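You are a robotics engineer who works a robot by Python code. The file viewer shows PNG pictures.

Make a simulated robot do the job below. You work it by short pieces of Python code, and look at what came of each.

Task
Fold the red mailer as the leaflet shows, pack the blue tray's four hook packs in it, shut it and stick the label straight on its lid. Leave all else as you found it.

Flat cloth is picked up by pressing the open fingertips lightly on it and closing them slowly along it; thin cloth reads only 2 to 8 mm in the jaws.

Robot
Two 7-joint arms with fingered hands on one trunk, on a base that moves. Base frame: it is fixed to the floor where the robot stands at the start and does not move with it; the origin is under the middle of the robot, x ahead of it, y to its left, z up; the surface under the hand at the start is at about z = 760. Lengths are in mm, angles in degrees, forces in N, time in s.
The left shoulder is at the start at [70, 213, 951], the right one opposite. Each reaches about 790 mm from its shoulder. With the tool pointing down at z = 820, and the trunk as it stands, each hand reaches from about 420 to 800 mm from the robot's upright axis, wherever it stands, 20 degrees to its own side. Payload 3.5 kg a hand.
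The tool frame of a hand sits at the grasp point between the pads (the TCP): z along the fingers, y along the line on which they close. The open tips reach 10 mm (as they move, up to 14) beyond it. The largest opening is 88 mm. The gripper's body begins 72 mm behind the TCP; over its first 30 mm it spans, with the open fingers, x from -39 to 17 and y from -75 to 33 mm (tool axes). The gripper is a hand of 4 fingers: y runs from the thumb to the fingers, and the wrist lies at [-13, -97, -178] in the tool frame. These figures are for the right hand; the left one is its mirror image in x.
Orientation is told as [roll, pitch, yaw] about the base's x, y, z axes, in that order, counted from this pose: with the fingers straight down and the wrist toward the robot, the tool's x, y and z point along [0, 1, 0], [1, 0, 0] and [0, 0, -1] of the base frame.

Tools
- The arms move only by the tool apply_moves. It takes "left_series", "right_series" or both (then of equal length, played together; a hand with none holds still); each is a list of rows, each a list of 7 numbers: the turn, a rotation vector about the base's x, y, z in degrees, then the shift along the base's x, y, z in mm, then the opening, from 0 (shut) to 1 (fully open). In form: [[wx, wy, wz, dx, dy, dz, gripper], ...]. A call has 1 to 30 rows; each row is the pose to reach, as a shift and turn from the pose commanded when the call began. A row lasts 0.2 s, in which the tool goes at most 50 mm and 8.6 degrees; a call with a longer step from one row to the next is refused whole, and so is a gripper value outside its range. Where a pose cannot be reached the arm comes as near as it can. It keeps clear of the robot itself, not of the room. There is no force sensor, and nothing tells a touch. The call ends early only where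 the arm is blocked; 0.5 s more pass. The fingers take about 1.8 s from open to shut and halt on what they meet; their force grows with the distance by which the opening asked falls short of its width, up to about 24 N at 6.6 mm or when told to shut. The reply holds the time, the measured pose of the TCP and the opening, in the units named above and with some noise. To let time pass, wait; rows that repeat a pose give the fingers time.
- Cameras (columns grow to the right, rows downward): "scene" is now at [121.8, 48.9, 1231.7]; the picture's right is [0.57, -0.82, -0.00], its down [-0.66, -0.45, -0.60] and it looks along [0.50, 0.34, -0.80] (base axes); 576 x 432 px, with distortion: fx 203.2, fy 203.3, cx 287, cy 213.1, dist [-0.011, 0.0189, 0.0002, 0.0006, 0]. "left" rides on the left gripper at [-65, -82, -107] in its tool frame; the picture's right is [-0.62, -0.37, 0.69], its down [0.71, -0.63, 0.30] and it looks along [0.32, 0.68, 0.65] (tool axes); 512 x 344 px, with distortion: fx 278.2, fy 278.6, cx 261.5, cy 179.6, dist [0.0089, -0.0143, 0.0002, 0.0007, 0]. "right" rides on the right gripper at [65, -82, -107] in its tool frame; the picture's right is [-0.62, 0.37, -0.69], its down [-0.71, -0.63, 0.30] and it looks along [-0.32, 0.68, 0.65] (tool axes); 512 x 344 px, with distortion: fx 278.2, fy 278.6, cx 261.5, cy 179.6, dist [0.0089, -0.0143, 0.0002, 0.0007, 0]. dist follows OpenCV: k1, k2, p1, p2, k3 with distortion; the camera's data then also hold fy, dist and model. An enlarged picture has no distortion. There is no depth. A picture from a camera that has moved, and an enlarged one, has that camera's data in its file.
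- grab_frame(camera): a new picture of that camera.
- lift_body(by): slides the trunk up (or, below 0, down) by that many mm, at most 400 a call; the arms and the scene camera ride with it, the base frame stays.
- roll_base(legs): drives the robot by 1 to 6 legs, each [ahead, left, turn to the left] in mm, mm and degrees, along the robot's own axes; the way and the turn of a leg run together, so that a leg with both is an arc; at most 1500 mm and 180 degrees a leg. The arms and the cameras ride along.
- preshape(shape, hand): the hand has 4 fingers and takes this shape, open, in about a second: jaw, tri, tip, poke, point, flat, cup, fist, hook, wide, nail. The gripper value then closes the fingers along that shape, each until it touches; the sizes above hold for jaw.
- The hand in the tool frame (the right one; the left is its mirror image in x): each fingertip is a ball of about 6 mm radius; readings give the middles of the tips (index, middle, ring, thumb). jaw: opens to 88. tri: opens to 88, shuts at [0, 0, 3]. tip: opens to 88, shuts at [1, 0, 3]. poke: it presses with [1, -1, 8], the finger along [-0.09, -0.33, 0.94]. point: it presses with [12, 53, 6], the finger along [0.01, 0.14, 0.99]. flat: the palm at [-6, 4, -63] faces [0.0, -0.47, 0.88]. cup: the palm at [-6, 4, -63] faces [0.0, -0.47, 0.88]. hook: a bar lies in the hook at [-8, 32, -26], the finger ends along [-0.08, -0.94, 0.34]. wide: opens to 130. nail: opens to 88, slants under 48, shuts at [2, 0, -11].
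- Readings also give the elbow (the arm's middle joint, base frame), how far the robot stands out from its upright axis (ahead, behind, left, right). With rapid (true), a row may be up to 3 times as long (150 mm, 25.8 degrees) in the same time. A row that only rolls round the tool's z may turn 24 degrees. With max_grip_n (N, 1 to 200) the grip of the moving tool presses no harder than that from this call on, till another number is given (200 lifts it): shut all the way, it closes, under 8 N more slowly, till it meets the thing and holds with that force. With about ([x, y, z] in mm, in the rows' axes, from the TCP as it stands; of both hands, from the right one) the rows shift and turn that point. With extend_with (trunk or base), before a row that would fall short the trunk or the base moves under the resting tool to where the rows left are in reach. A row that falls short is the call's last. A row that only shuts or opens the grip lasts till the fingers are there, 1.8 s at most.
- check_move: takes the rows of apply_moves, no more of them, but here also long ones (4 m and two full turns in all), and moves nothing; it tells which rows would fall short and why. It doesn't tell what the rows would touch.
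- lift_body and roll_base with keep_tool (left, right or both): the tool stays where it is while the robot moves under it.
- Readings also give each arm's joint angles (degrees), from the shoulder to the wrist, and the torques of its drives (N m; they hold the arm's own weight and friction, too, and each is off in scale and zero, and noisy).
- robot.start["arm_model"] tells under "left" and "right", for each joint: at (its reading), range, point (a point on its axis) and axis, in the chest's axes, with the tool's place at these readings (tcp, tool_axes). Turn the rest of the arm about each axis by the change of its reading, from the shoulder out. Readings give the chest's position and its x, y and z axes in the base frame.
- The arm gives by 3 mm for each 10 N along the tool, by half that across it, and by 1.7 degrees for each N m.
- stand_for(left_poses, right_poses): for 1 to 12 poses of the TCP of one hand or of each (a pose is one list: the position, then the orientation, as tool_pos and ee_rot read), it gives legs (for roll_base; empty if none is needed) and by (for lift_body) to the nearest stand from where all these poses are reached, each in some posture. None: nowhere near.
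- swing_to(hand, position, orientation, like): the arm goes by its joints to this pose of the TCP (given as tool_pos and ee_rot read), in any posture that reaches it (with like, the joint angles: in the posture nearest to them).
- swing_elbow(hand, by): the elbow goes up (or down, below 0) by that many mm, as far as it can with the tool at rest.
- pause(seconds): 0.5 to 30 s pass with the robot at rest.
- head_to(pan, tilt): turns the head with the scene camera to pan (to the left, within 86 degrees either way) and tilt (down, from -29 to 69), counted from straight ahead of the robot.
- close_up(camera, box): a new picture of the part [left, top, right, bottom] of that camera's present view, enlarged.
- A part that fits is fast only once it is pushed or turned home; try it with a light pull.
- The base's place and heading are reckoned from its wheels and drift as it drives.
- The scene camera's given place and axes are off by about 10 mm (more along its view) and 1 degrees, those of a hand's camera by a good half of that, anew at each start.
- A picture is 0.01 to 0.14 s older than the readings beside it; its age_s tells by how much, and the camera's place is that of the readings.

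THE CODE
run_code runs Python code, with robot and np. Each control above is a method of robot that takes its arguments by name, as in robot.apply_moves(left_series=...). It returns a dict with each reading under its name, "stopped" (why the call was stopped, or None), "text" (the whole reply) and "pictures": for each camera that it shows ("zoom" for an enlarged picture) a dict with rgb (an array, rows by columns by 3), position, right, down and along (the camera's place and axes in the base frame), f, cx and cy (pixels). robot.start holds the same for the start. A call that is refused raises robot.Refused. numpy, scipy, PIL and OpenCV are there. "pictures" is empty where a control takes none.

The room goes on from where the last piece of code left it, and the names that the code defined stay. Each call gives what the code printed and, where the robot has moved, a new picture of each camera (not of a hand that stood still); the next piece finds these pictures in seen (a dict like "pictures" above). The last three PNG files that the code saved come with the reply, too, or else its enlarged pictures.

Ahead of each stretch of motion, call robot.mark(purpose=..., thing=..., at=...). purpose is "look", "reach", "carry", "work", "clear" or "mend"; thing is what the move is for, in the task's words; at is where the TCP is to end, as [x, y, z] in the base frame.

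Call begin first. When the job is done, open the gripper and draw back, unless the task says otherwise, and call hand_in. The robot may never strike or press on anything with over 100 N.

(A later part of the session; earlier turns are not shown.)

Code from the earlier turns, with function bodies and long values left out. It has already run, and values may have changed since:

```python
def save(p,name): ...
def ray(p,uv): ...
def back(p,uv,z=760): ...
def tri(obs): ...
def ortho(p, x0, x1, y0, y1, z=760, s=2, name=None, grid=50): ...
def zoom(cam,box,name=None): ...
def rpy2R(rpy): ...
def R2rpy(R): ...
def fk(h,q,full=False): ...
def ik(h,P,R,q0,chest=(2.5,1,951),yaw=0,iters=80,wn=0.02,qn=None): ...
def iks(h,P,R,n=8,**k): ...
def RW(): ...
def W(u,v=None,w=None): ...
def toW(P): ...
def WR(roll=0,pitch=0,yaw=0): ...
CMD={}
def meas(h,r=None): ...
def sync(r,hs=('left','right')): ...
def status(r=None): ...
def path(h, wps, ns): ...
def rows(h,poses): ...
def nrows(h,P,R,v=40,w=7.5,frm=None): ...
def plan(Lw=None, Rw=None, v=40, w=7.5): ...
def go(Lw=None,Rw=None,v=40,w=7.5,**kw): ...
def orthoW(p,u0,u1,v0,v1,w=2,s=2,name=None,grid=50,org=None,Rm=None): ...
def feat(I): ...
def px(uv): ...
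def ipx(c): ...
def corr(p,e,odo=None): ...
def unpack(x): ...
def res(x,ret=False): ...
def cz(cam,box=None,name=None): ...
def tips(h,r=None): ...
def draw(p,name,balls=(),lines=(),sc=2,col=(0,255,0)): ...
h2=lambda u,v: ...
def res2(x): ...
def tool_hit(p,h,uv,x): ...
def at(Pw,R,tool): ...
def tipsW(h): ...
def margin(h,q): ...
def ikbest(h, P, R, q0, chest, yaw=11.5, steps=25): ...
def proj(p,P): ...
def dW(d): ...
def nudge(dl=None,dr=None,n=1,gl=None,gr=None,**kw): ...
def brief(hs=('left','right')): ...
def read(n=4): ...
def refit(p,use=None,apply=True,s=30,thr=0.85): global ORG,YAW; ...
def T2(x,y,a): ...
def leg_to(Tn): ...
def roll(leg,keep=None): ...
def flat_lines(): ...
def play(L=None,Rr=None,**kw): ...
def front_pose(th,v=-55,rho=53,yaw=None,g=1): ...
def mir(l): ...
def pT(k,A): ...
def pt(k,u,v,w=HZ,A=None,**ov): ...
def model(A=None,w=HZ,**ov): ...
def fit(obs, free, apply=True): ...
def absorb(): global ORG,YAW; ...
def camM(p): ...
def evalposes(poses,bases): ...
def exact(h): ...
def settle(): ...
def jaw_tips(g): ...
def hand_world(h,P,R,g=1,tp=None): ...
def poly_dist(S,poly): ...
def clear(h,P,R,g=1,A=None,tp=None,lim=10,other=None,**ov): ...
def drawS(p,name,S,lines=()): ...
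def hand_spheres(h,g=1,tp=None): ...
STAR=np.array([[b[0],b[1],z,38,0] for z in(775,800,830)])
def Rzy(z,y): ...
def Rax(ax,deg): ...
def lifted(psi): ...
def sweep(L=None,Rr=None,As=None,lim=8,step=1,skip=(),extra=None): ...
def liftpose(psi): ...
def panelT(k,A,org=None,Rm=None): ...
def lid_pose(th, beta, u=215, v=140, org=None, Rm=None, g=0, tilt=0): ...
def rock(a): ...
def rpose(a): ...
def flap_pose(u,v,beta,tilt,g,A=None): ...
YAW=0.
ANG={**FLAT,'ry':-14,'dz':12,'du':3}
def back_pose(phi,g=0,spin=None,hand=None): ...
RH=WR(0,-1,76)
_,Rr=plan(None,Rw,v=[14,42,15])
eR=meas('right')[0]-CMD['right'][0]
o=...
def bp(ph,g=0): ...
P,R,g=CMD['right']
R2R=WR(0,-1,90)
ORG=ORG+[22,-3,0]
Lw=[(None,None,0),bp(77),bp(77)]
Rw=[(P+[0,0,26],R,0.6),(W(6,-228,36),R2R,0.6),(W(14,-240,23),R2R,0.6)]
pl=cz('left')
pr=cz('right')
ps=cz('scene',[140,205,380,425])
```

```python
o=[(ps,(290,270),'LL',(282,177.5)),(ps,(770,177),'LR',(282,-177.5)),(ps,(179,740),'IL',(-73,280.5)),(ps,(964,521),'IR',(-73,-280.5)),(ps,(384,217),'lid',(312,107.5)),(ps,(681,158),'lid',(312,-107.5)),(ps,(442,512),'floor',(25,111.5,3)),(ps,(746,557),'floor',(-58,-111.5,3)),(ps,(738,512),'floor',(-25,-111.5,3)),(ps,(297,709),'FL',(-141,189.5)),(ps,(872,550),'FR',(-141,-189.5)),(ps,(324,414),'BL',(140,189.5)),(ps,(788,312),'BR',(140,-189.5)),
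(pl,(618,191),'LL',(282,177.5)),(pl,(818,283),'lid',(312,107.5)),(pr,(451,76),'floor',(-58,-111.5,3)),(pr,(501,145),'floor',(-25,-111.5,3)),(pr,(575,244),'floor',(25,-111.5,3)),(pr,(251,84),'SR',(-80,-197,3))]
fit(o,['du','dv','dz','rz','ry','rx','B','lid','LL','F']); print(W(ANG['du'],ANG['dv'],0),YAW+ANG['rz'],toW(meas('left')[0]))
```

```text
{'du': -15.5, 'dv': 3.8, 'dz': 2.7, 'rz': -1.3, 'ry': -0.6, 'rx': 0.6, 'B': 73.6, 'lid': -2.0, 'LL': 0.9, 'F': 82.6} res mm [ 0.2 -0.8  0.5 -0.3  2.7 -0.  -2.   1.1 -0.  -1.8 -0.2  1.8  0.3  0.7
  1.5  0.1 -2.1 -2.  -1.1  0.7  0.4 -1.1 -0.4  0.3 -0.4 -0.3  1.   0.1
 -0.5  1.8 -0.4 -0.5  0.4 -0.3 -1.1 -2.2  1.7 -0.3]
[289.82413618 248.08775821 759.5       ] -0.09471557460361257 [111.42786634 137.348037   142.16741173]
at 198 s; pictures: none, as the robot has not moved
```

```python
absorb(); ANG.update(dz=0,rx=0,ry=0,lid=0,LL=0)
eR=meas('right')[0]-CMD['right'][0]; R2R=WR(0,-1,90)
print(clear('right',W(18,-240,12),R2R,0.5,B=138,lid=4,lim=12),clear('left',*bp(141),B=138,lid=4,lim=20),toW(bp(141)[0]+bp(141)[1]@[13,-97,-178]))
play([bp(p) for p in(100,120,141)],None,check=True)
go(None,[(W(18,-240,18)-eR,R2R,0.5),(W(18,-240,6.5)-eR,R2R,0.5)],v=[10,5],quiet=True)
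robot.mark(purpose='work',thing='back wall of the mailer',at=list(bp(141)[0]))
play([bp(p) for p in(73,79,86,93,100,107,114,121,127,133,138,141)],None,quiet=True); settle(); brief()
pl1=cz('left');pr1=cz('right');ps1=cz('scene',[140,205,380,425]); draw(ps1,'a.png',tips('right'),model(B=137,lid=5,LL=3)); draw(pr1,'b.png',[],model(B=137,lid=5,LL=3)); draw(pl1,'c.png',[],model(B=137,lid=5,LL=3));
```

```text
{'BR:tip': 5, 'BR:finger': 5, 'SR:tip': 9, 'PR:tip': 3, 'IR:tip': -1, 'table:tip': 2} {'FL:finger': 6, 'FL:palm': 6, 'LL:tip': -6, 'LL:finger': 9, 'LL:palm': 14} [-139.40010397  307.1366585    47.92316846]
every row is in reach
left fingertips at the last pose, as now bent (base frame): [[257.0, 383.0, 858.0], [265.0, 388.0, 846.0], [273.0, 395.0, 837.0], [253.0, 385.0, 847.0]]
l cmd [-32.9 139.9  92.1] err [-2.5 -1.8  5. ] tool idx [-4.8, 3.6, 2.5] mid [6.7, 3.7, 3.9] th [-0.5, -6.2, 2.2] | W idx [-35.7 134.3 102.3] th [-39.2 135.6  92.3] tq [3.41, 7.19, 1.13, 0.25, -0.26, 0.87, -0.18]
r cmd [  17.  -237.9    7.7] err [0.9 2.8 4.8] tool idx [4.6, 28.4, 3.0] mid [-10.2, 28.3, 3.2] th [-0.9, -27.5, 2.4] | W idx [  13.2 -206.6    9.8] th [  18.9 -262.5    9.8] tq [6.93, 0.2, 1.14, -2.93, 0.34, 1.11, -0.25]
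at 202 s; pictures: scene, right, left, a.png, b.png, c.png
```

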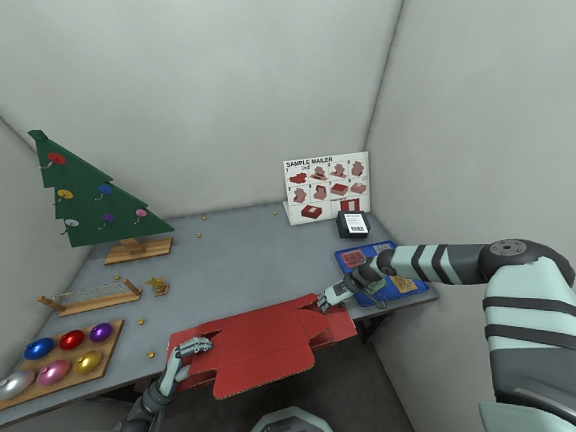

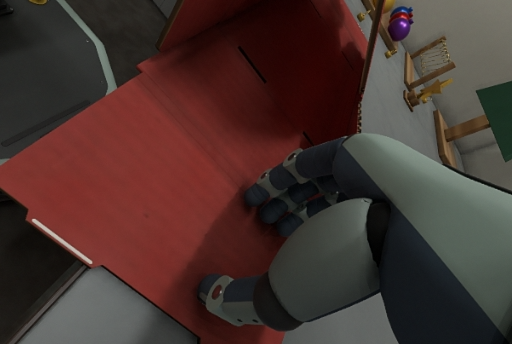

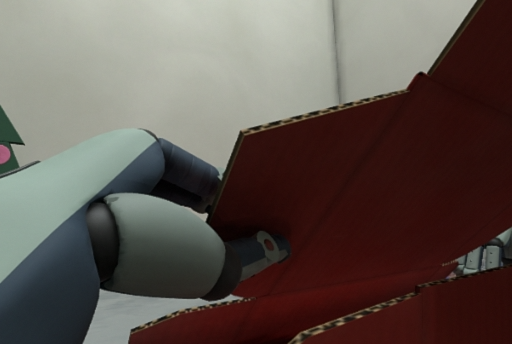

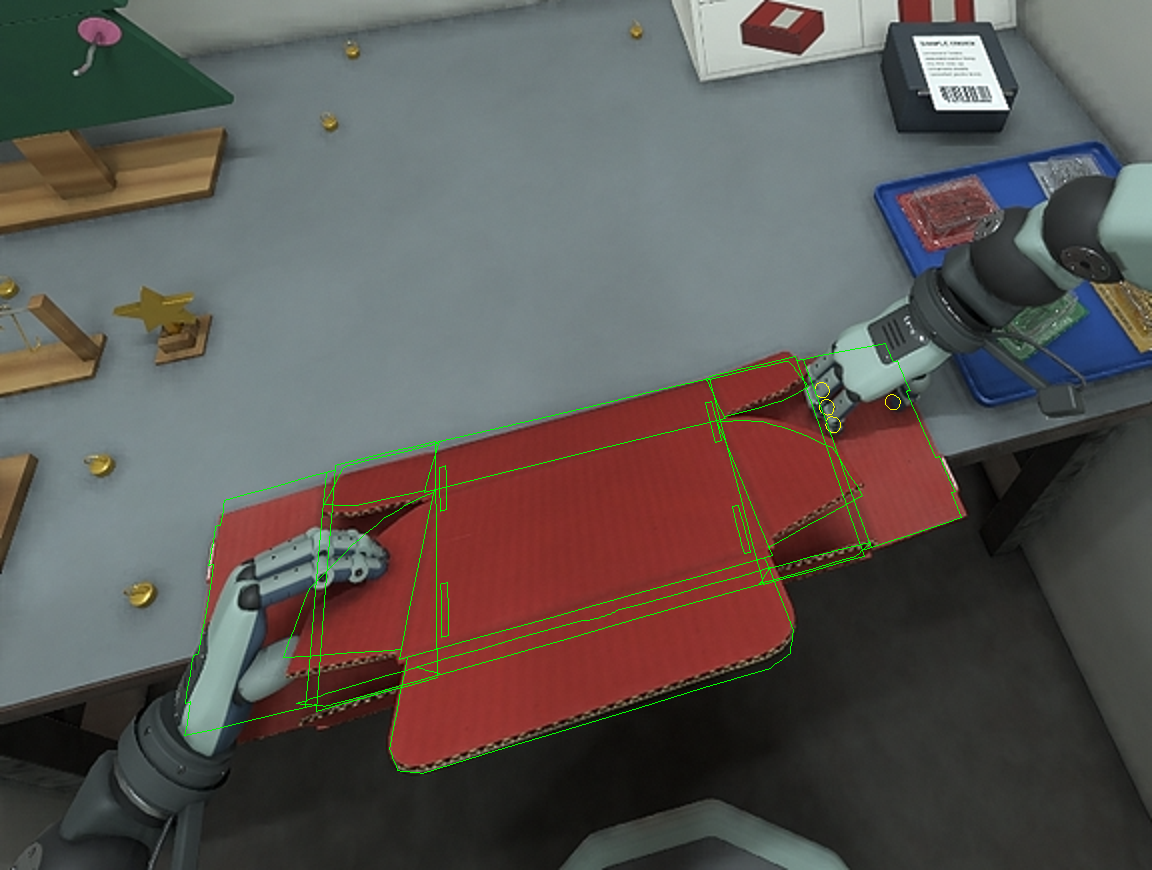

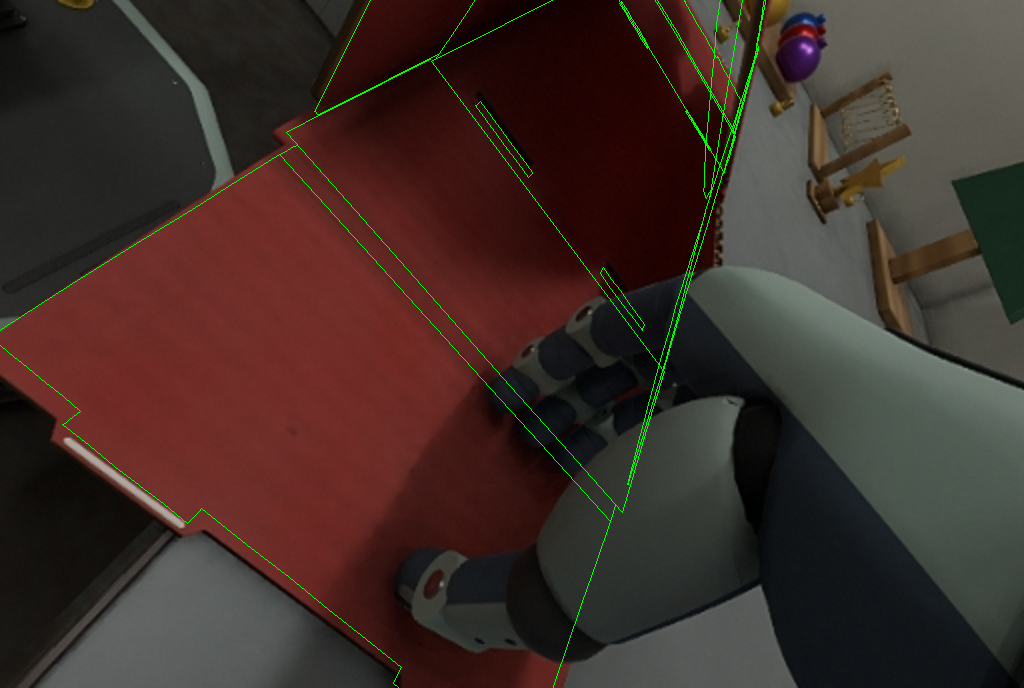

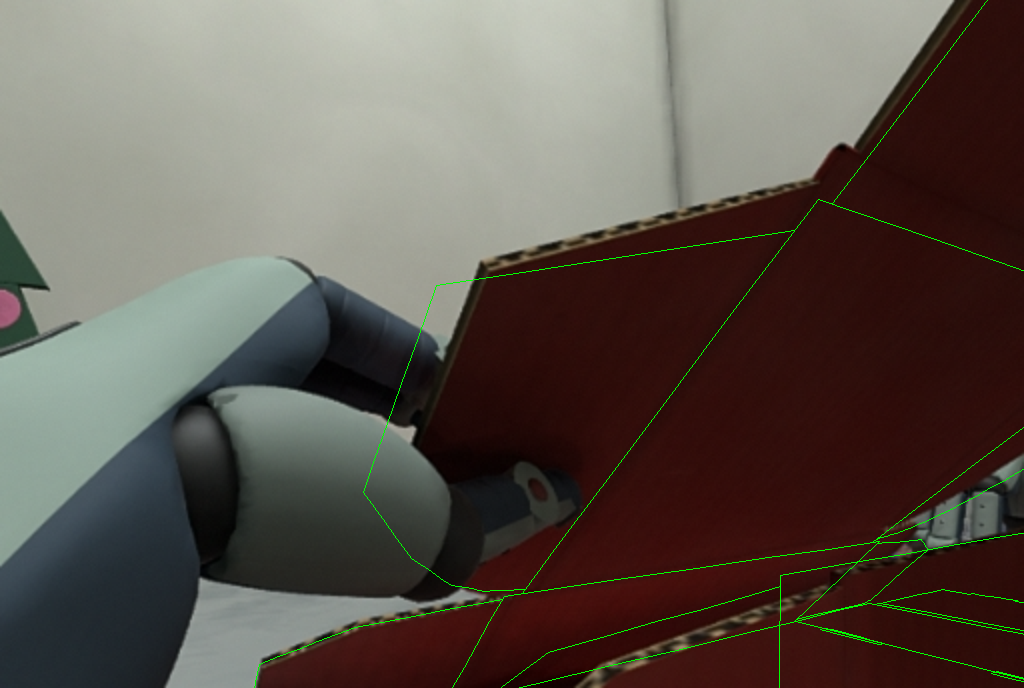

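```python
ANG.update(B=134,lid=5,LL=12)
o=[(ps1,(287,677),'LL',(282,177.5)),(ps1,(863,486),'LR',(282,-177.5)),(ps1,(222,513),'IL',(73,280.5)),(ps1,(967,516),'IR',(-73,-280.5)),(ps1,(402,655),'lid',(312,107.5)),(ps1,(301,724),'FL',(-141,189.5)),(ps1,(324,513),'BL',(140,189.5)),(ps1,(806,378),'BR',(140,-189.5)),(ps1,(788,353),'BR',(83,-188)),
(pl1,(483,265),'LL',(282,177.5)),(pl1,(838,146),'lid',(312,107.5)),(pl1,(260,661),'BL',(140,189.5)),(pr1,(479,96),'floor',(-58,-111.5,3)),(pr1,(532,172),'floor',(-25,-111.5,3)),(pr1,(274,131),'SR',(-80,-197,3))]
fit(o,['du','dv','rz','ry','B','lid','LL']);
```

```text
{'du': -4.2, 'dv': -1.0, 'rz': 1.3, 'ry': -1.5, 'B': 132.8, 'lid': 6.1, 'LL': 10.7} res mm [ 1.  -0.8  1.8 -2.5 -1.4  1.1 -3.7 -1.2 -0.4  1.8  0.3 -0.3 -1.4 -0.8
  2.4  3.8 -1.4  7.3  0.2  0.7 -2.   3.6  1.  -1.9 -3.8  3.4 -2.8  0.7
  1.4  2. ]
at 202 s; pictures: none, as the robot has not moved
```

```python
absorb(); ANG.update(ry=0,lid=0,LL=0,B=86)
play([bp(p) for p in(135,128,121,114,107,100,94,89)]+[bp(88,0.6)],None,quiet=True); settle(); brief()
pl=cz('left');pr=cz('right');ps=cz('scene',[140,205,380,425]); draw(ps,'a.png',tips('right'),model()); draw(pr,'b.png',[],model()); draw(pl,'c.png',[],model());
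```

```text
l cmd [ 84.  139.9 145.4] err [-0.9 -2.7  0.5] tool idx [-6.2, 25.7, 3.4] mid [8.0, 25.6, 2.9] th [-0.5, -26.3, 1.8] | W idx [108.3 137.2 154.8] th [ 57.2 133.  144.4] tq [8.92, 4.89, 4.21, 2.03, -1.24, -0.26, -0.04]
r cmd [  16.  -237.3    7.7] err [0.6 2.2 4.7] tool idx [4.6, 28.4, 3.0] mid [-10.2, 28.3, 3.2] th [0.2, -28.7, 2.7] | W idx [  12.5 -206.5    9.6] th [  15.8 -263.7    9.4] tq [7.31, 0.05, 1.1, -2.6, 0.3, 0.95, -0.21]
at 205 s; pictures: scene, left, a.png, b.png, c.png
```

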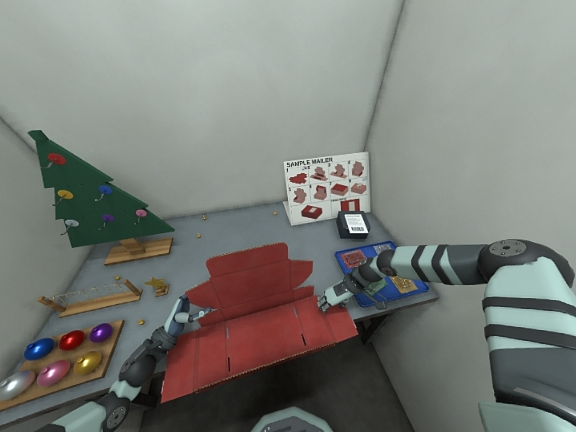

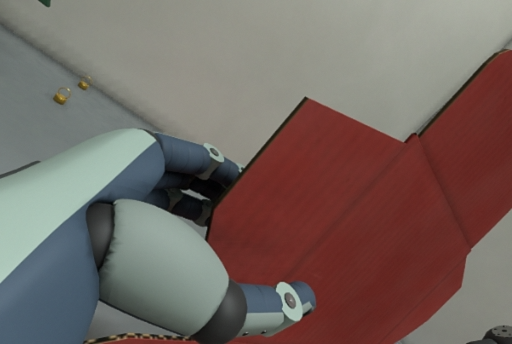

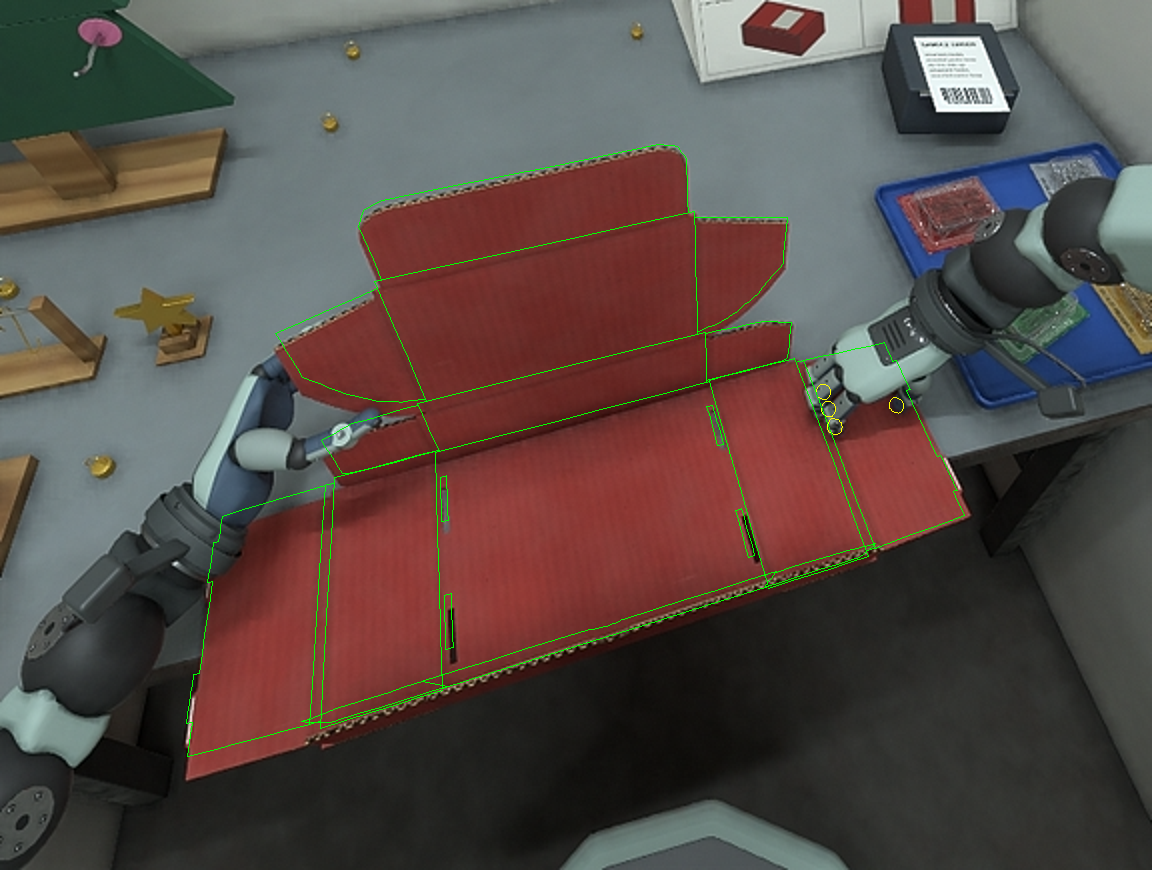

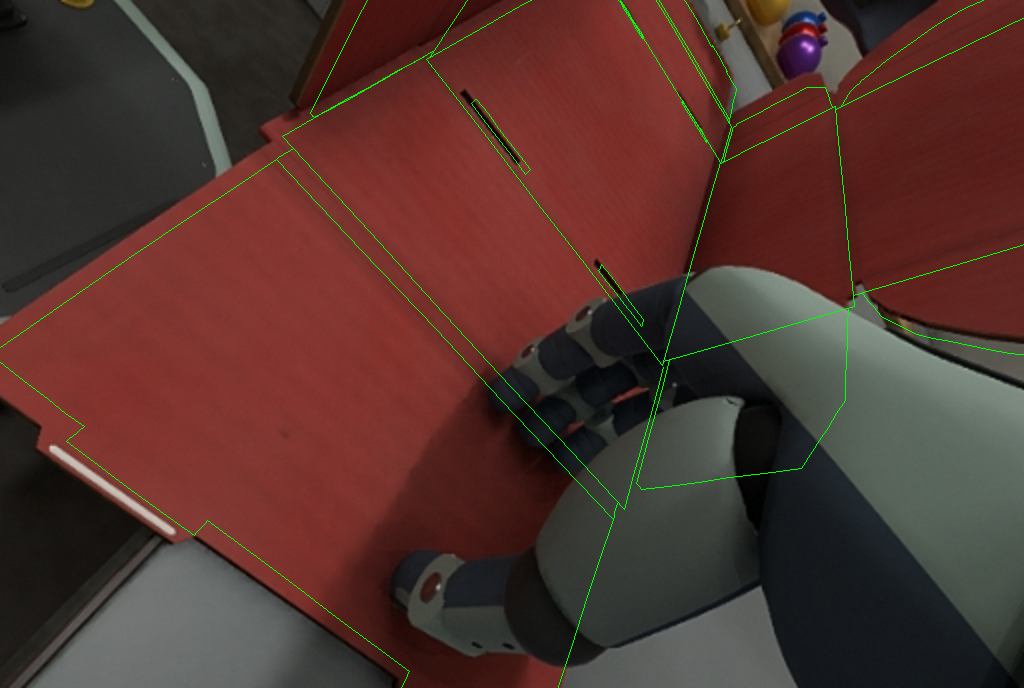

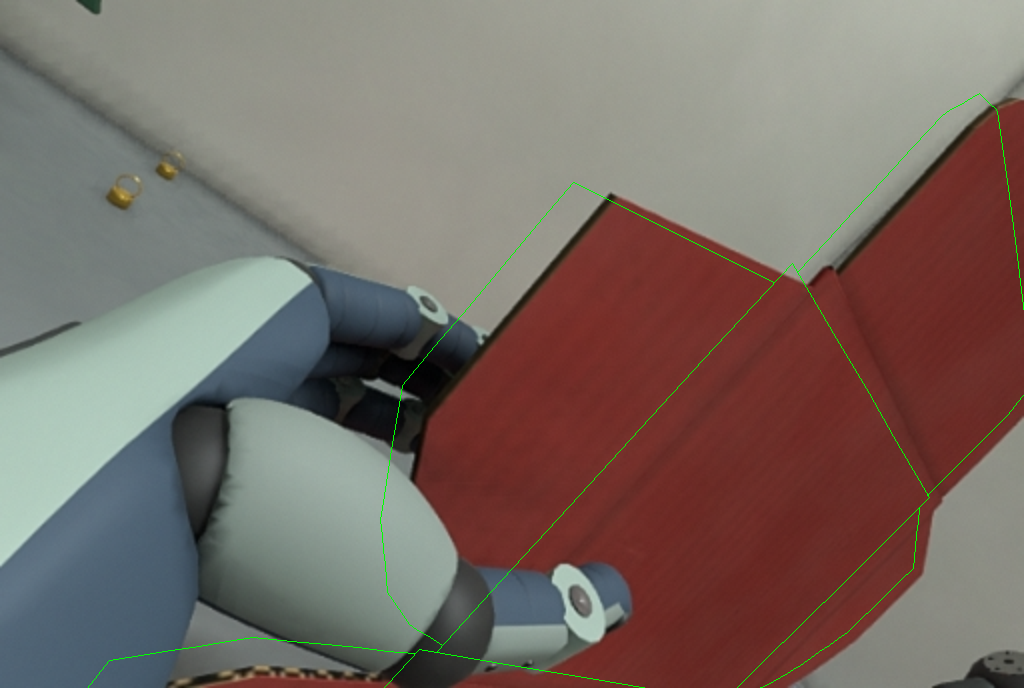

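```python
o=[(ps,(275,350),'LL',(282,177.5)),(ps,(789,224),'LR',(282,-177.5)),(ps,(186,781),'IL',(-73,280.5)),(ps,(971,516),'IR',(-73,-280.5)),(ps,(374,293),'lid',(312,107.5)),(ps,(696,214),'lid',(312,-107.5)),(ps,(446,532),'floor',(25,111.5,3)),(ps,(453,662),'floor',(-58,111.5,3)),(ps,(451,608),'floor',(-25,111.5,3)),(ps,(758,561),'floor',(-58,-111.5,3)),(ps,(745,513),'floor',(-25,-111.5,3)),(ps,(306,742),'FL',(-141,189.5)),(ps,(792,325),'BR',(140,-189.5)),
(pl,(611,195),'LL',(282,177.5)),(pl,(428,415),'LL',(227,177.5)),(pl,(829,268),'lid',(312,107.5)),(pr,(463,92),'floor',(-58,-111.5,3)),(pr,(520,163),'floor',(-25,-111.5,3)),(pr,(597,262),'floor',(25,-111.5,3)),(pr,(260,129),'SR',(-80,-197,3)),(pr,(820,74),'B',(157,114.5)) ]
fit(o[:-1],['du','dv','dz','rz','ry','B','lid','LL','F']); absorb(); print(ORG,YAW)
```

```text
{'du': -7.0, 'dv': -2.0, 'dz': 1.6, 'rz': 1.2, 'ry': -0.4, 'B': 86.0, 'lid': -0.3, 'LL': 1.3, 'F': 83.0} res mm [-1.7 -0.2  0.2 -2.7  2.4 -0.9 -1.4 -0.3 -0.3  0.3  0.5  1.4  1.   0.6
  1.4  0.5  0.3 -0.2 -0.1  0.7 -1.2  1.5  0.1  0.   1.2  0.1  0.5 -0.3
 -0.7  0.1 -0.4  1.3  0.6 -0.5  0.4 -0.  -0.3 -1.4  2.5 -1. ]
[278.66233159 244.95564356 759.5       ] 2.3316854274523084
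at 205 s; pictures: none, as the robot has not moved
```

```python
ANG.update(dz=0,ry=0,lid=0,LL=0,F=84)
HN={1:'left',-1:'right'}
def tiptool(s,i,g):
    t=jaw_tips(g)[i].copy()
    if s==1: t[0]*=-1
    return t
def Rs(s,z,y): return Rzy((z[0],z[1]*s,z[2]),(y[0],y[1]*s,y[2]))
def back_ear(s,al,rho=52,z=44,g=0.55,off=7.5):
    a=np.radians(al); k='B'+('L' if s==1 else 'R')
    p=pt(k,79+z,s*(114.5+rho),1.5-off,**{k:al})
    R=Rs(s,(np.interp(al,[0,90,130],[0.0,0.1,0.2]),-0.92,-0.40),(1,0,0))
    return (at(p,R,tiptool(s,1,g)),R,g)
RH=WR(0,-1,76); P,R,g=CMD['right']; eR=meas('right')[0]-P; eR[2]=-2.4
Rw=[(P+[-4,0,26],R,0.6),(W(16,-55,36),RH,0.6),(W(18,-40,20)-eR,RH,0.6),(W(18,-40,9.5)-eR,RH,0.6)]
_,Rr=plan(None,Rw,v=[14,42,15,5]); sweep(None,Rr,skip=('l ',))
robot.mark(purpose='reach',thing='floor of the mailer',at=list(W(18,-40,9)))
play(None,Rr,quiet=True)
# left hand out of the flap, while the right slides the blank back
Pl,Rl,_=CMD['left']
O1=ORG.copy(); ORG=ORG+[27,0,0]
b0=back_ear(1,-9); 
Lw=[(Pl+[20,48,-5],Rl,0.6),(b0[0]+[0,35,22],b0[1],0.55),b0]
Rw=[(CMD['right'][0]+[20,0,0],None,None),(CMD['right'][0]+[27,0,0],None,None),(None,None,None)]
L,Rr=plan(Lw,Rw,v=[14,25,20]); sweep(L[4:],None,skip=('r ',)); play(L+[back_ear(1,a) for a in(30,60,90,128)],Rr+[Rr[-1]]*4,check=True)
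for a in(0,45,90,128): print(a,clear('left',*back_ear(1,a),BL=a,lim=10,other=STAR))
ORG=O1
```

```text
12 rows; closest (mm,row): {'r PR:tip': (8, 0), 'r IR:tip': (8, 0), 'r floor:tip': (-1, 11), 'r table:tip': (2, 11)}
8 rows; closest (mm,row): {'l BL:tip': (7, 6)}
every row is in reach
left fingertips at the last pose, as now bent (base frame): [[340.0, 330.0, 821.0], [340.0, 336.0, 809.0], [339.0, 344.0, 797.0], [276.0, 319.0, 812.0]]
right fingertips at the last pose, as now bent (base frame): [[327.0, 234.0, 768.0], [341.0, 231.0, 768.0], [354.0, 229.0, 771.0], [318.0, 168.0, 767.0]]
0 {'BL:tip': -1, 'BL:finger': 5}
45 {'BL:tip': -5}
90 {'BL:tip': -5}
128 {'FL:wrist': -9, 'BL:tip': -3}
at 208 s; pictures: scene, right, left
```

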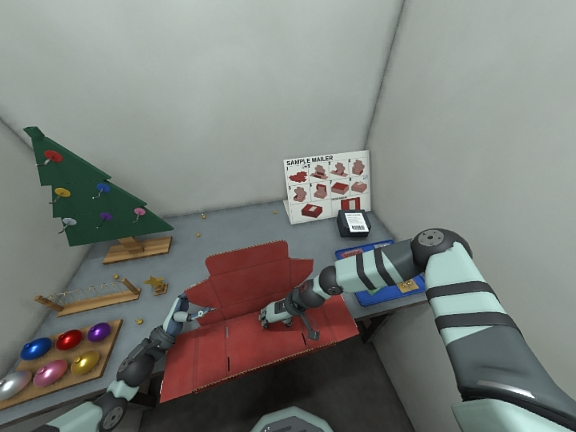

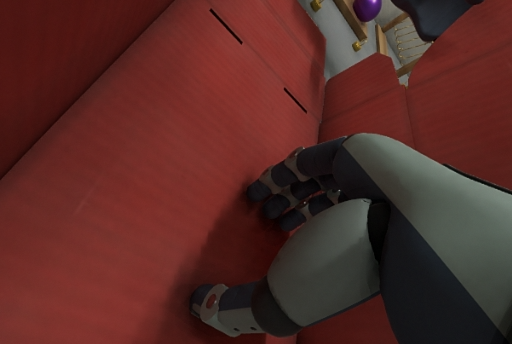

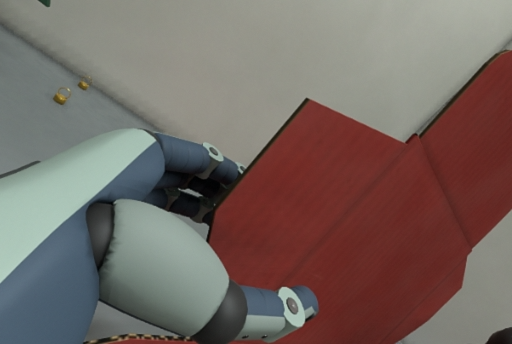

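```python
def push_pose(s,k,u,v,R,g,off=7.5,ti=(0,1,2),A=None,**ov):
    # put the leading fingertip on the outer face of panel k, with the middle finger over flat point (u,v)
    A={**(A or ANG),**ov}; Rk,tk=panelT(k,A); T=np.array([R@tiptool(s,i,g) for i in ti]); n=Rk[:,2]
    P=tk+Rk@np.array([u,v,1.5])-T.mean(0); lead=((P+T-tk)@n).max()-1.5
    return (P-n*(lead+off),R,g)
def back_ear(s,al,rho=52,z=42,g=0.55):
    k='B'+('L' if s==1 else 'R')
    R=Rs(s,(np.interp(al,[0,90,130],[0.0,0.03,0.05]),-0.9,np.interp(al,[0,60,130],[-0.42,-0.45,-0.62])),(1,0,0))
    return push_pose(s,k,79+z,s*(114.5+rho),R,g,**{k:al})
ORG=O1+[27,0,0]
for a in(0,20,45,90,110,130): print(a,clear('left',*back_ear(1,a),BL=a,lim=10,other=STAR))
b0=back_ear(1,-10)
Lw=[(Pl+[20,48,-5],Rl,0.6),(b0[0]+[0,35,22],b0[1],0.55),b0]
Rw=[(CMD['right'][0]+[20,0,0],None,None),(CMD['right'][0]+[27,0,0],None,None),(None,None,None)]
L,Rr=plan(Lw,Rw,v=[14,25,20])
robot.mark(purpose='reach',thing='left back ear',at=list(b0[0]))
play(L,Rr,quiet=True); settle(); brief()
pl=cz('left');pr=cz('right');ps=cz('scene',[140,205,380,425]); draw(ps,'a.png',tips('left'),model()); draw(pr,'b.png',[],model());
```

```text
0 {'BL:tip': 0, 'BL:finger': 5}
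20 {'BL:tip': 0}
45 {'BL:tip': 0}
90 {'BL:tip': 0}
110 {'BL:tip': 0}
130 {'BL:tip': 0}
l cmd [ 68.6 163.5  51.8] err [-1.  -3.6  0.6] tool idx [-4.6, 30.0, 2.9] mid [8.9, 30.8, 2.9] th [-0.4, -30.0, 2.7] | W idx [ 97.6 155.4  55.5] th [ 37.7 157.3  51.4] tq [8.52, 3.9, 4.56, 2.06, -1.3, -0.27, 0.01]
r cmd [ 17.4 -42.2  11.9] err [1.6 1.5 2. ] tool idx [5.3, 32.1, 2.5] mid [-9.7, 31.7, 2.8] th [-1.1, -33.1, 3.1] | W idx [21.7 -8.3 11.9] th [ 12.  -73.   10.3] tq [10.78, 0.18, 3.38, -1.06, -0.06, 0.15, 0.06]
at 211 s; pictures: scene, right, left, a.png, b.png
```

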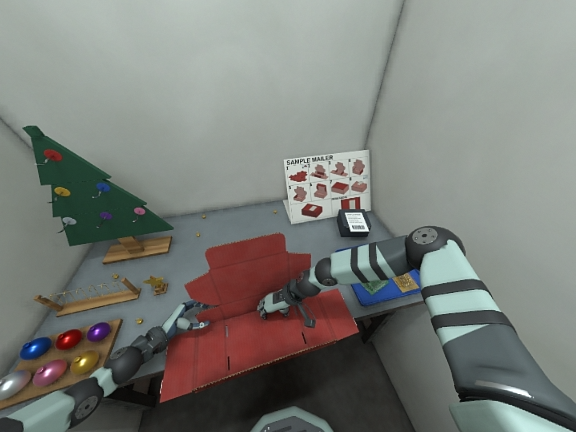

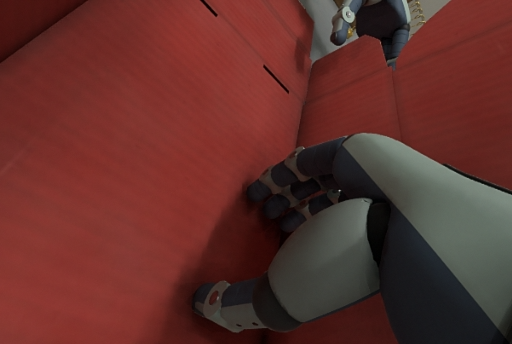

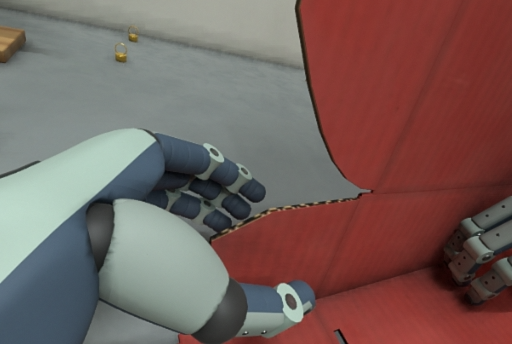

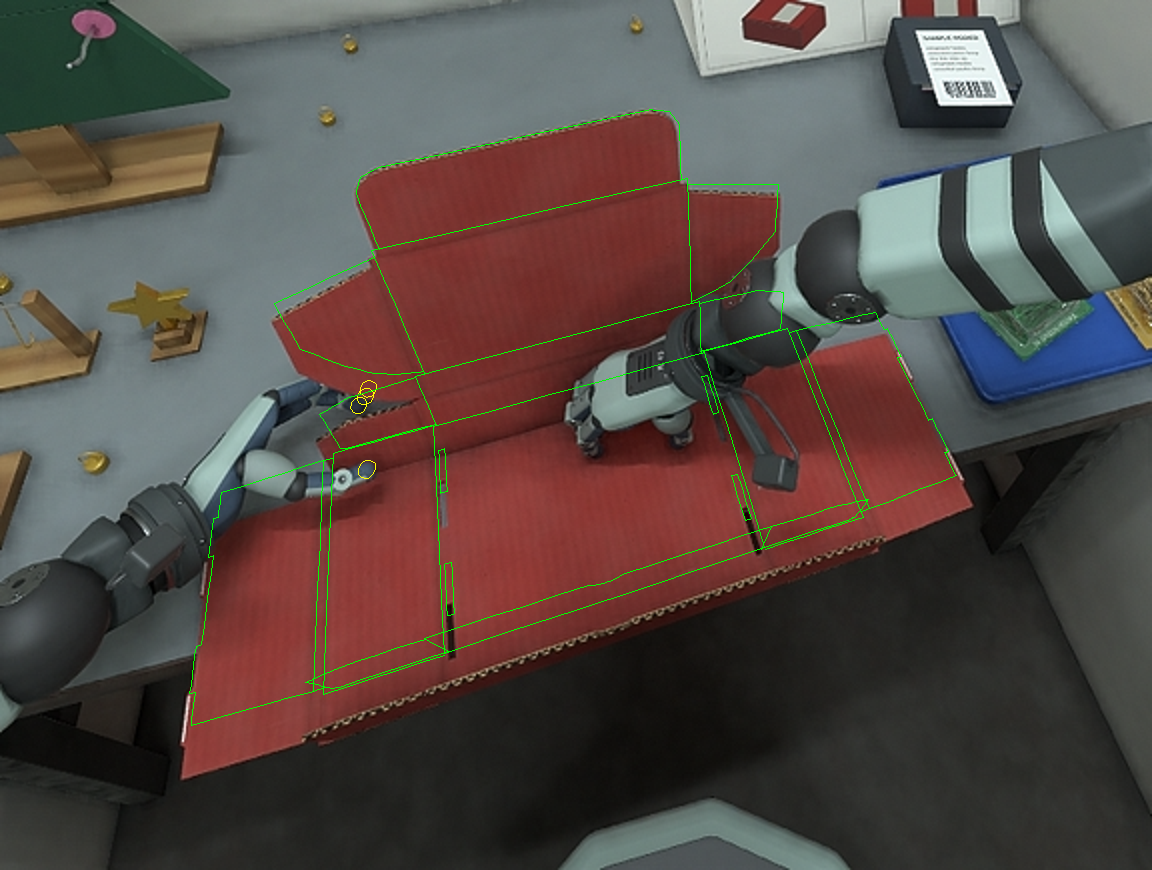

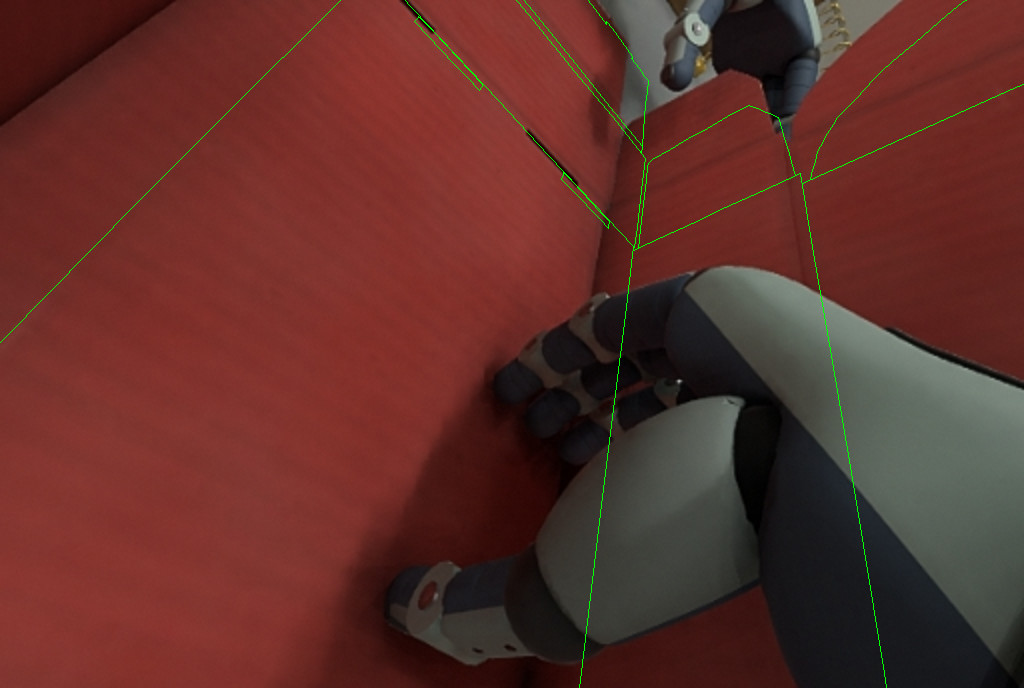

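```python
ORG=O1.copy()
eR=meas('right')[0]-CMD['right'][0]; eR[2]=-2.4; RH=WR(0,1.5,74)
robot.mark(purpose='mend',thing='floor of the mailer',at=list(W(16,-45,8)))
go(None,[(W(28,-42,19)-eR,RH,0.8),(W(16,-45,19)-eR,RH,1),(W(16,-45,7)-eR,RH,1)],v=[12,5,5],quiet=True); settle(); brief()
pl=cz('left');pr=cz('right');ps=cz('scene',[140,205,380,425]); draw(ps,'a.png',tips('left'),model()); draw(pr,'b.png',[],model());draw(pl,'c.png',[],model());
```

```text
l cmd [ 95.6 162.4  51.8] err [-1.1 -4.1  0.7] tool idx [-4.6, 30.0, 2.9] mid [8.9, 30.8, 2.9] th [-0.4, -30.0, 2.7] | W idx [124.5 153.8  55.6] th [ 64.5 155.7  51.5] tq [8.52, 3.8, 4.59, 1.52, -1.23, -0.35, 0.03]
r cmd [ 14.4 -46.5   9.4] err [ 2.7 -0.5  4.5] tool idx [4.9, 48.8, 1.6] mid [-8.2, 48.8, 2.6] th [0.2, -49.5, 0.6] | W idx [25.9  1.3 12.1] th [  3.3 -94.5  13.5] tq [8.88, 0.13, 2.78, -0.7, 0.07, 0.31, -0.03]
at 213 s; pictures: scene, right, a.png, b.png, c.png
```

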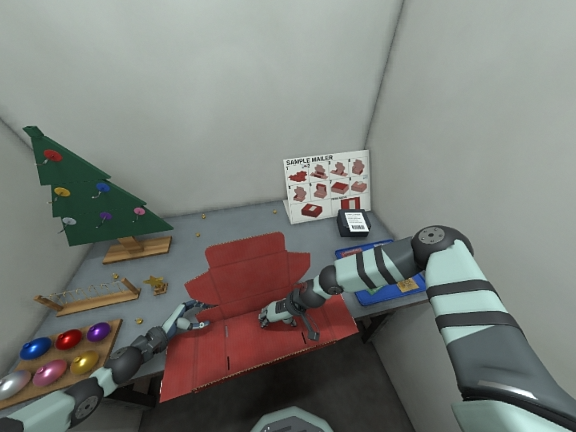

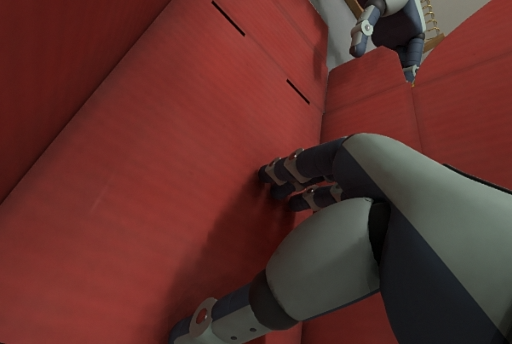

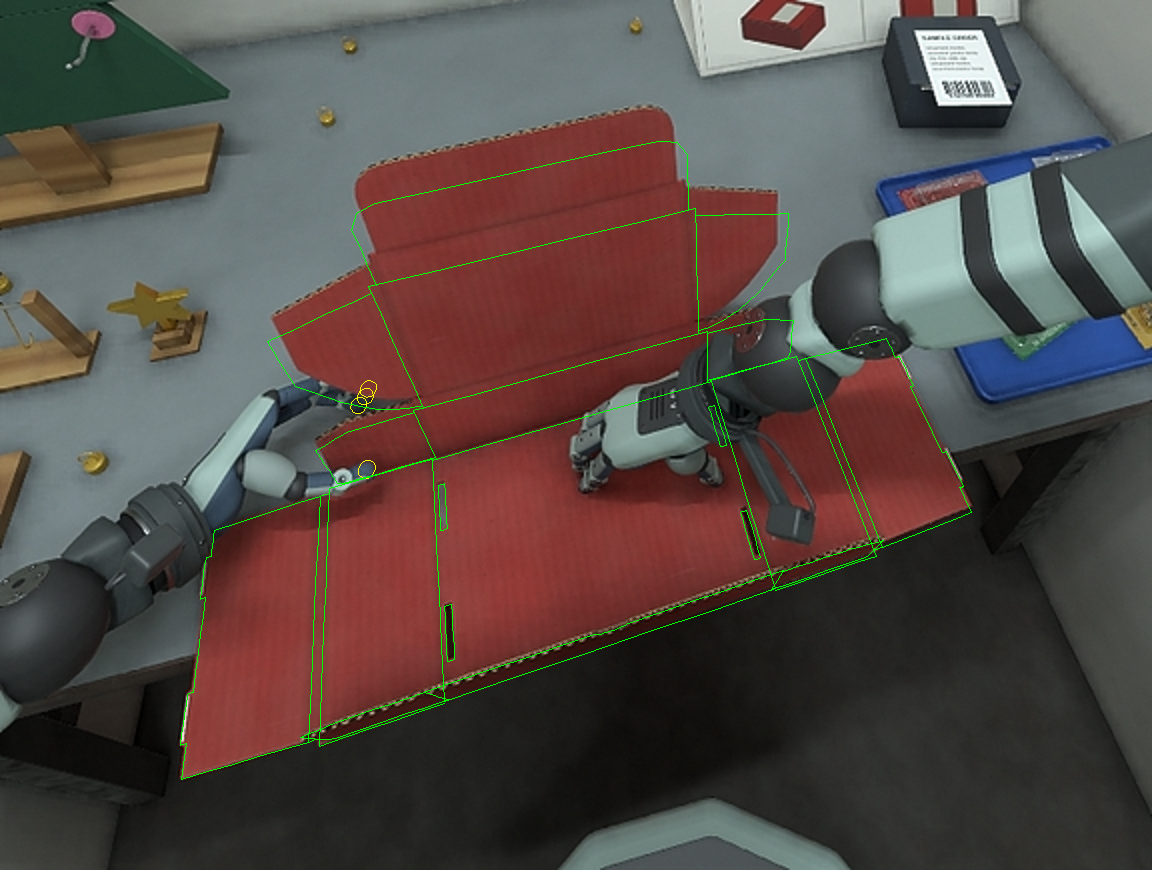

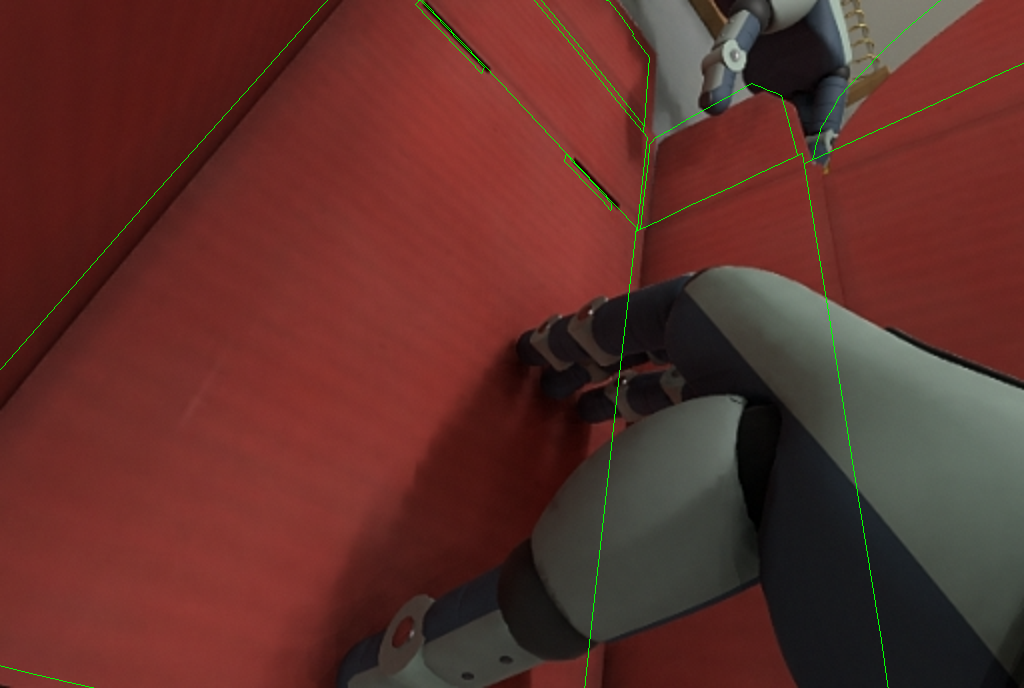

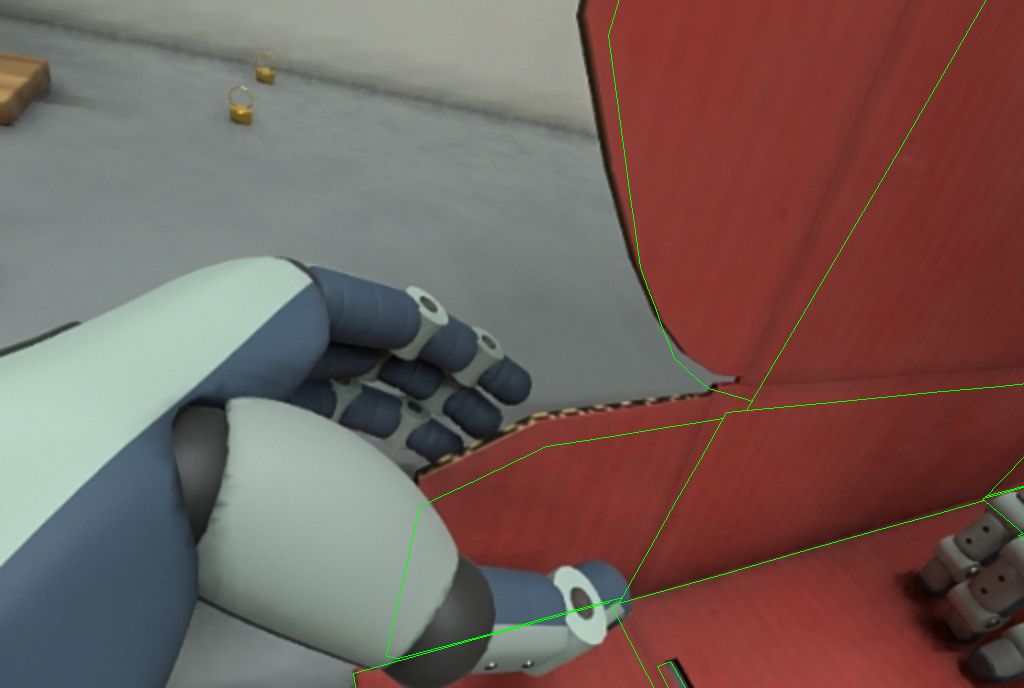

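```python
ANG.update(B=80)
o=[(ps,(273,318),'LL',(282,177.5)),(ps,(778,191),'LR',(282,-177.5)),(ps,(181,779),'IL',(-73,280.5)),(ps,(972,508),'IR',(-73,-280.5)),(ps,(368,255),'lid',(312,107.5)),(ps,(685,180),'lid',(312,-107.5)),(ps,(451,659),'floor',(-58,111.5,3)),(ps,(449,604),'floor',(-25,111.5,3)),(ps,(304,739),'FL',(-141,189.5)),
(pl,(420,475),'BL',(140,189.5)),(pl,(537,416),'BL',(153,164)),(pl,(713,387),'B',(158,114.5)),(pr,(488,69),'floor',(-25,111.5,3)),(pr,(574,160),'floor',(25,111.5,3)),(pr,(618,207),'floor',(58,111.5,3))]
fit(o,['du','dv','dz','rz','B','lid','F']); absorb(); ANG['dz']=0
RH=WR(0,-2,74); b0=back_ear(1,-6)
eL=meas('left')[0]-CMD['left'][0]; eL*=0.5
def sh(p,e): return (p[0]-e,p[1],p[2])
als=[0,10,21,32,43,54,65,76,87,98,108,118,126,130]
def bw(al): ANG['B']=float(np.interp(al,[0,25],[81,87])); return sh(back_ear(1,al),eL)
L=path('left',[sh(b0,eL)],[2])+[bw(a) for a in als]
Rr=path('right',[(CMD['right'][0]+[0,0,-1.5],RH,1),(None,None,None)],[2,len(als)])
robot.mark(purpose='work',thing='left back ear',at=list(L[-1][0]))
play(L,Rr,quiet=True); settle(); brief()
pl1=cz('left');pr1=cz('right');ps1=cz('scene',[150,260,300,400])
robot.mark(purpose='clear',thing='left back ear',at=list(back_ear(1,70)[0]))
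play([sh(back_ear(1,a),eL) for a in(118,104,90,76,66)],None,quiet=True); settle()
pl=cz('left');pr=cz('right');ps=cz('scene',[150,260,300,400])
draw(ps1,'a.png',[],model(BL=128)); draw(ps,'b.png',[],model(BL=88));draw(pl,'c.png',[],model(BL=88));
```

```text
{'du': 1.1, 'dv': -1.0, 'dz': 2.5, 'rz': 0.3, 'B': 80.9, 'lid': -0.6, 'F': 82.7} res mm [-1.8 -2.9  0.7 -0.5  1.1 -0.1  0.2 -1.   1.2  1.1  0.9  1.3  1.  -0.7
 -0.1 -0.8 -2.3 -0.  -0.8  0.9  0.2  0.4 -0.1 -0.1 -0.2 -0.1 -1.8 -1.5
 -0.9 -0.6]
l cmd [ 3.2 89.9 54.1] err [0.7 1.4 1. ] tool idx [-4.6, 30.0, 2.9] mid [9.3, 29.0, 2.8] th [-0.4, -30.0, 2.7] | W idx [34.  87.6 58.2] th [-25.9  87.4  53.1] tq [4.58, 0.54, 2.03, 6.43, 0.63, -1.42, -0.01]
r cmd [ 13.  -45.6   7.9] err [-1.5  0.3  4.8] tool idx [4.9, 48.8, 1.6] mid [-9.8, 49.6, 3.4] th [-0.1, -49.9, 0.0] | W idx [19.7  3.1 12.7] th [ -1.7 -93.4  11. ] tq [10.79, -0.3, 4.38, -2.08, -0.86, 1.08, 0.27]
at 226 s; pictures: scene, right, left, a.png, b.png, c.png
```

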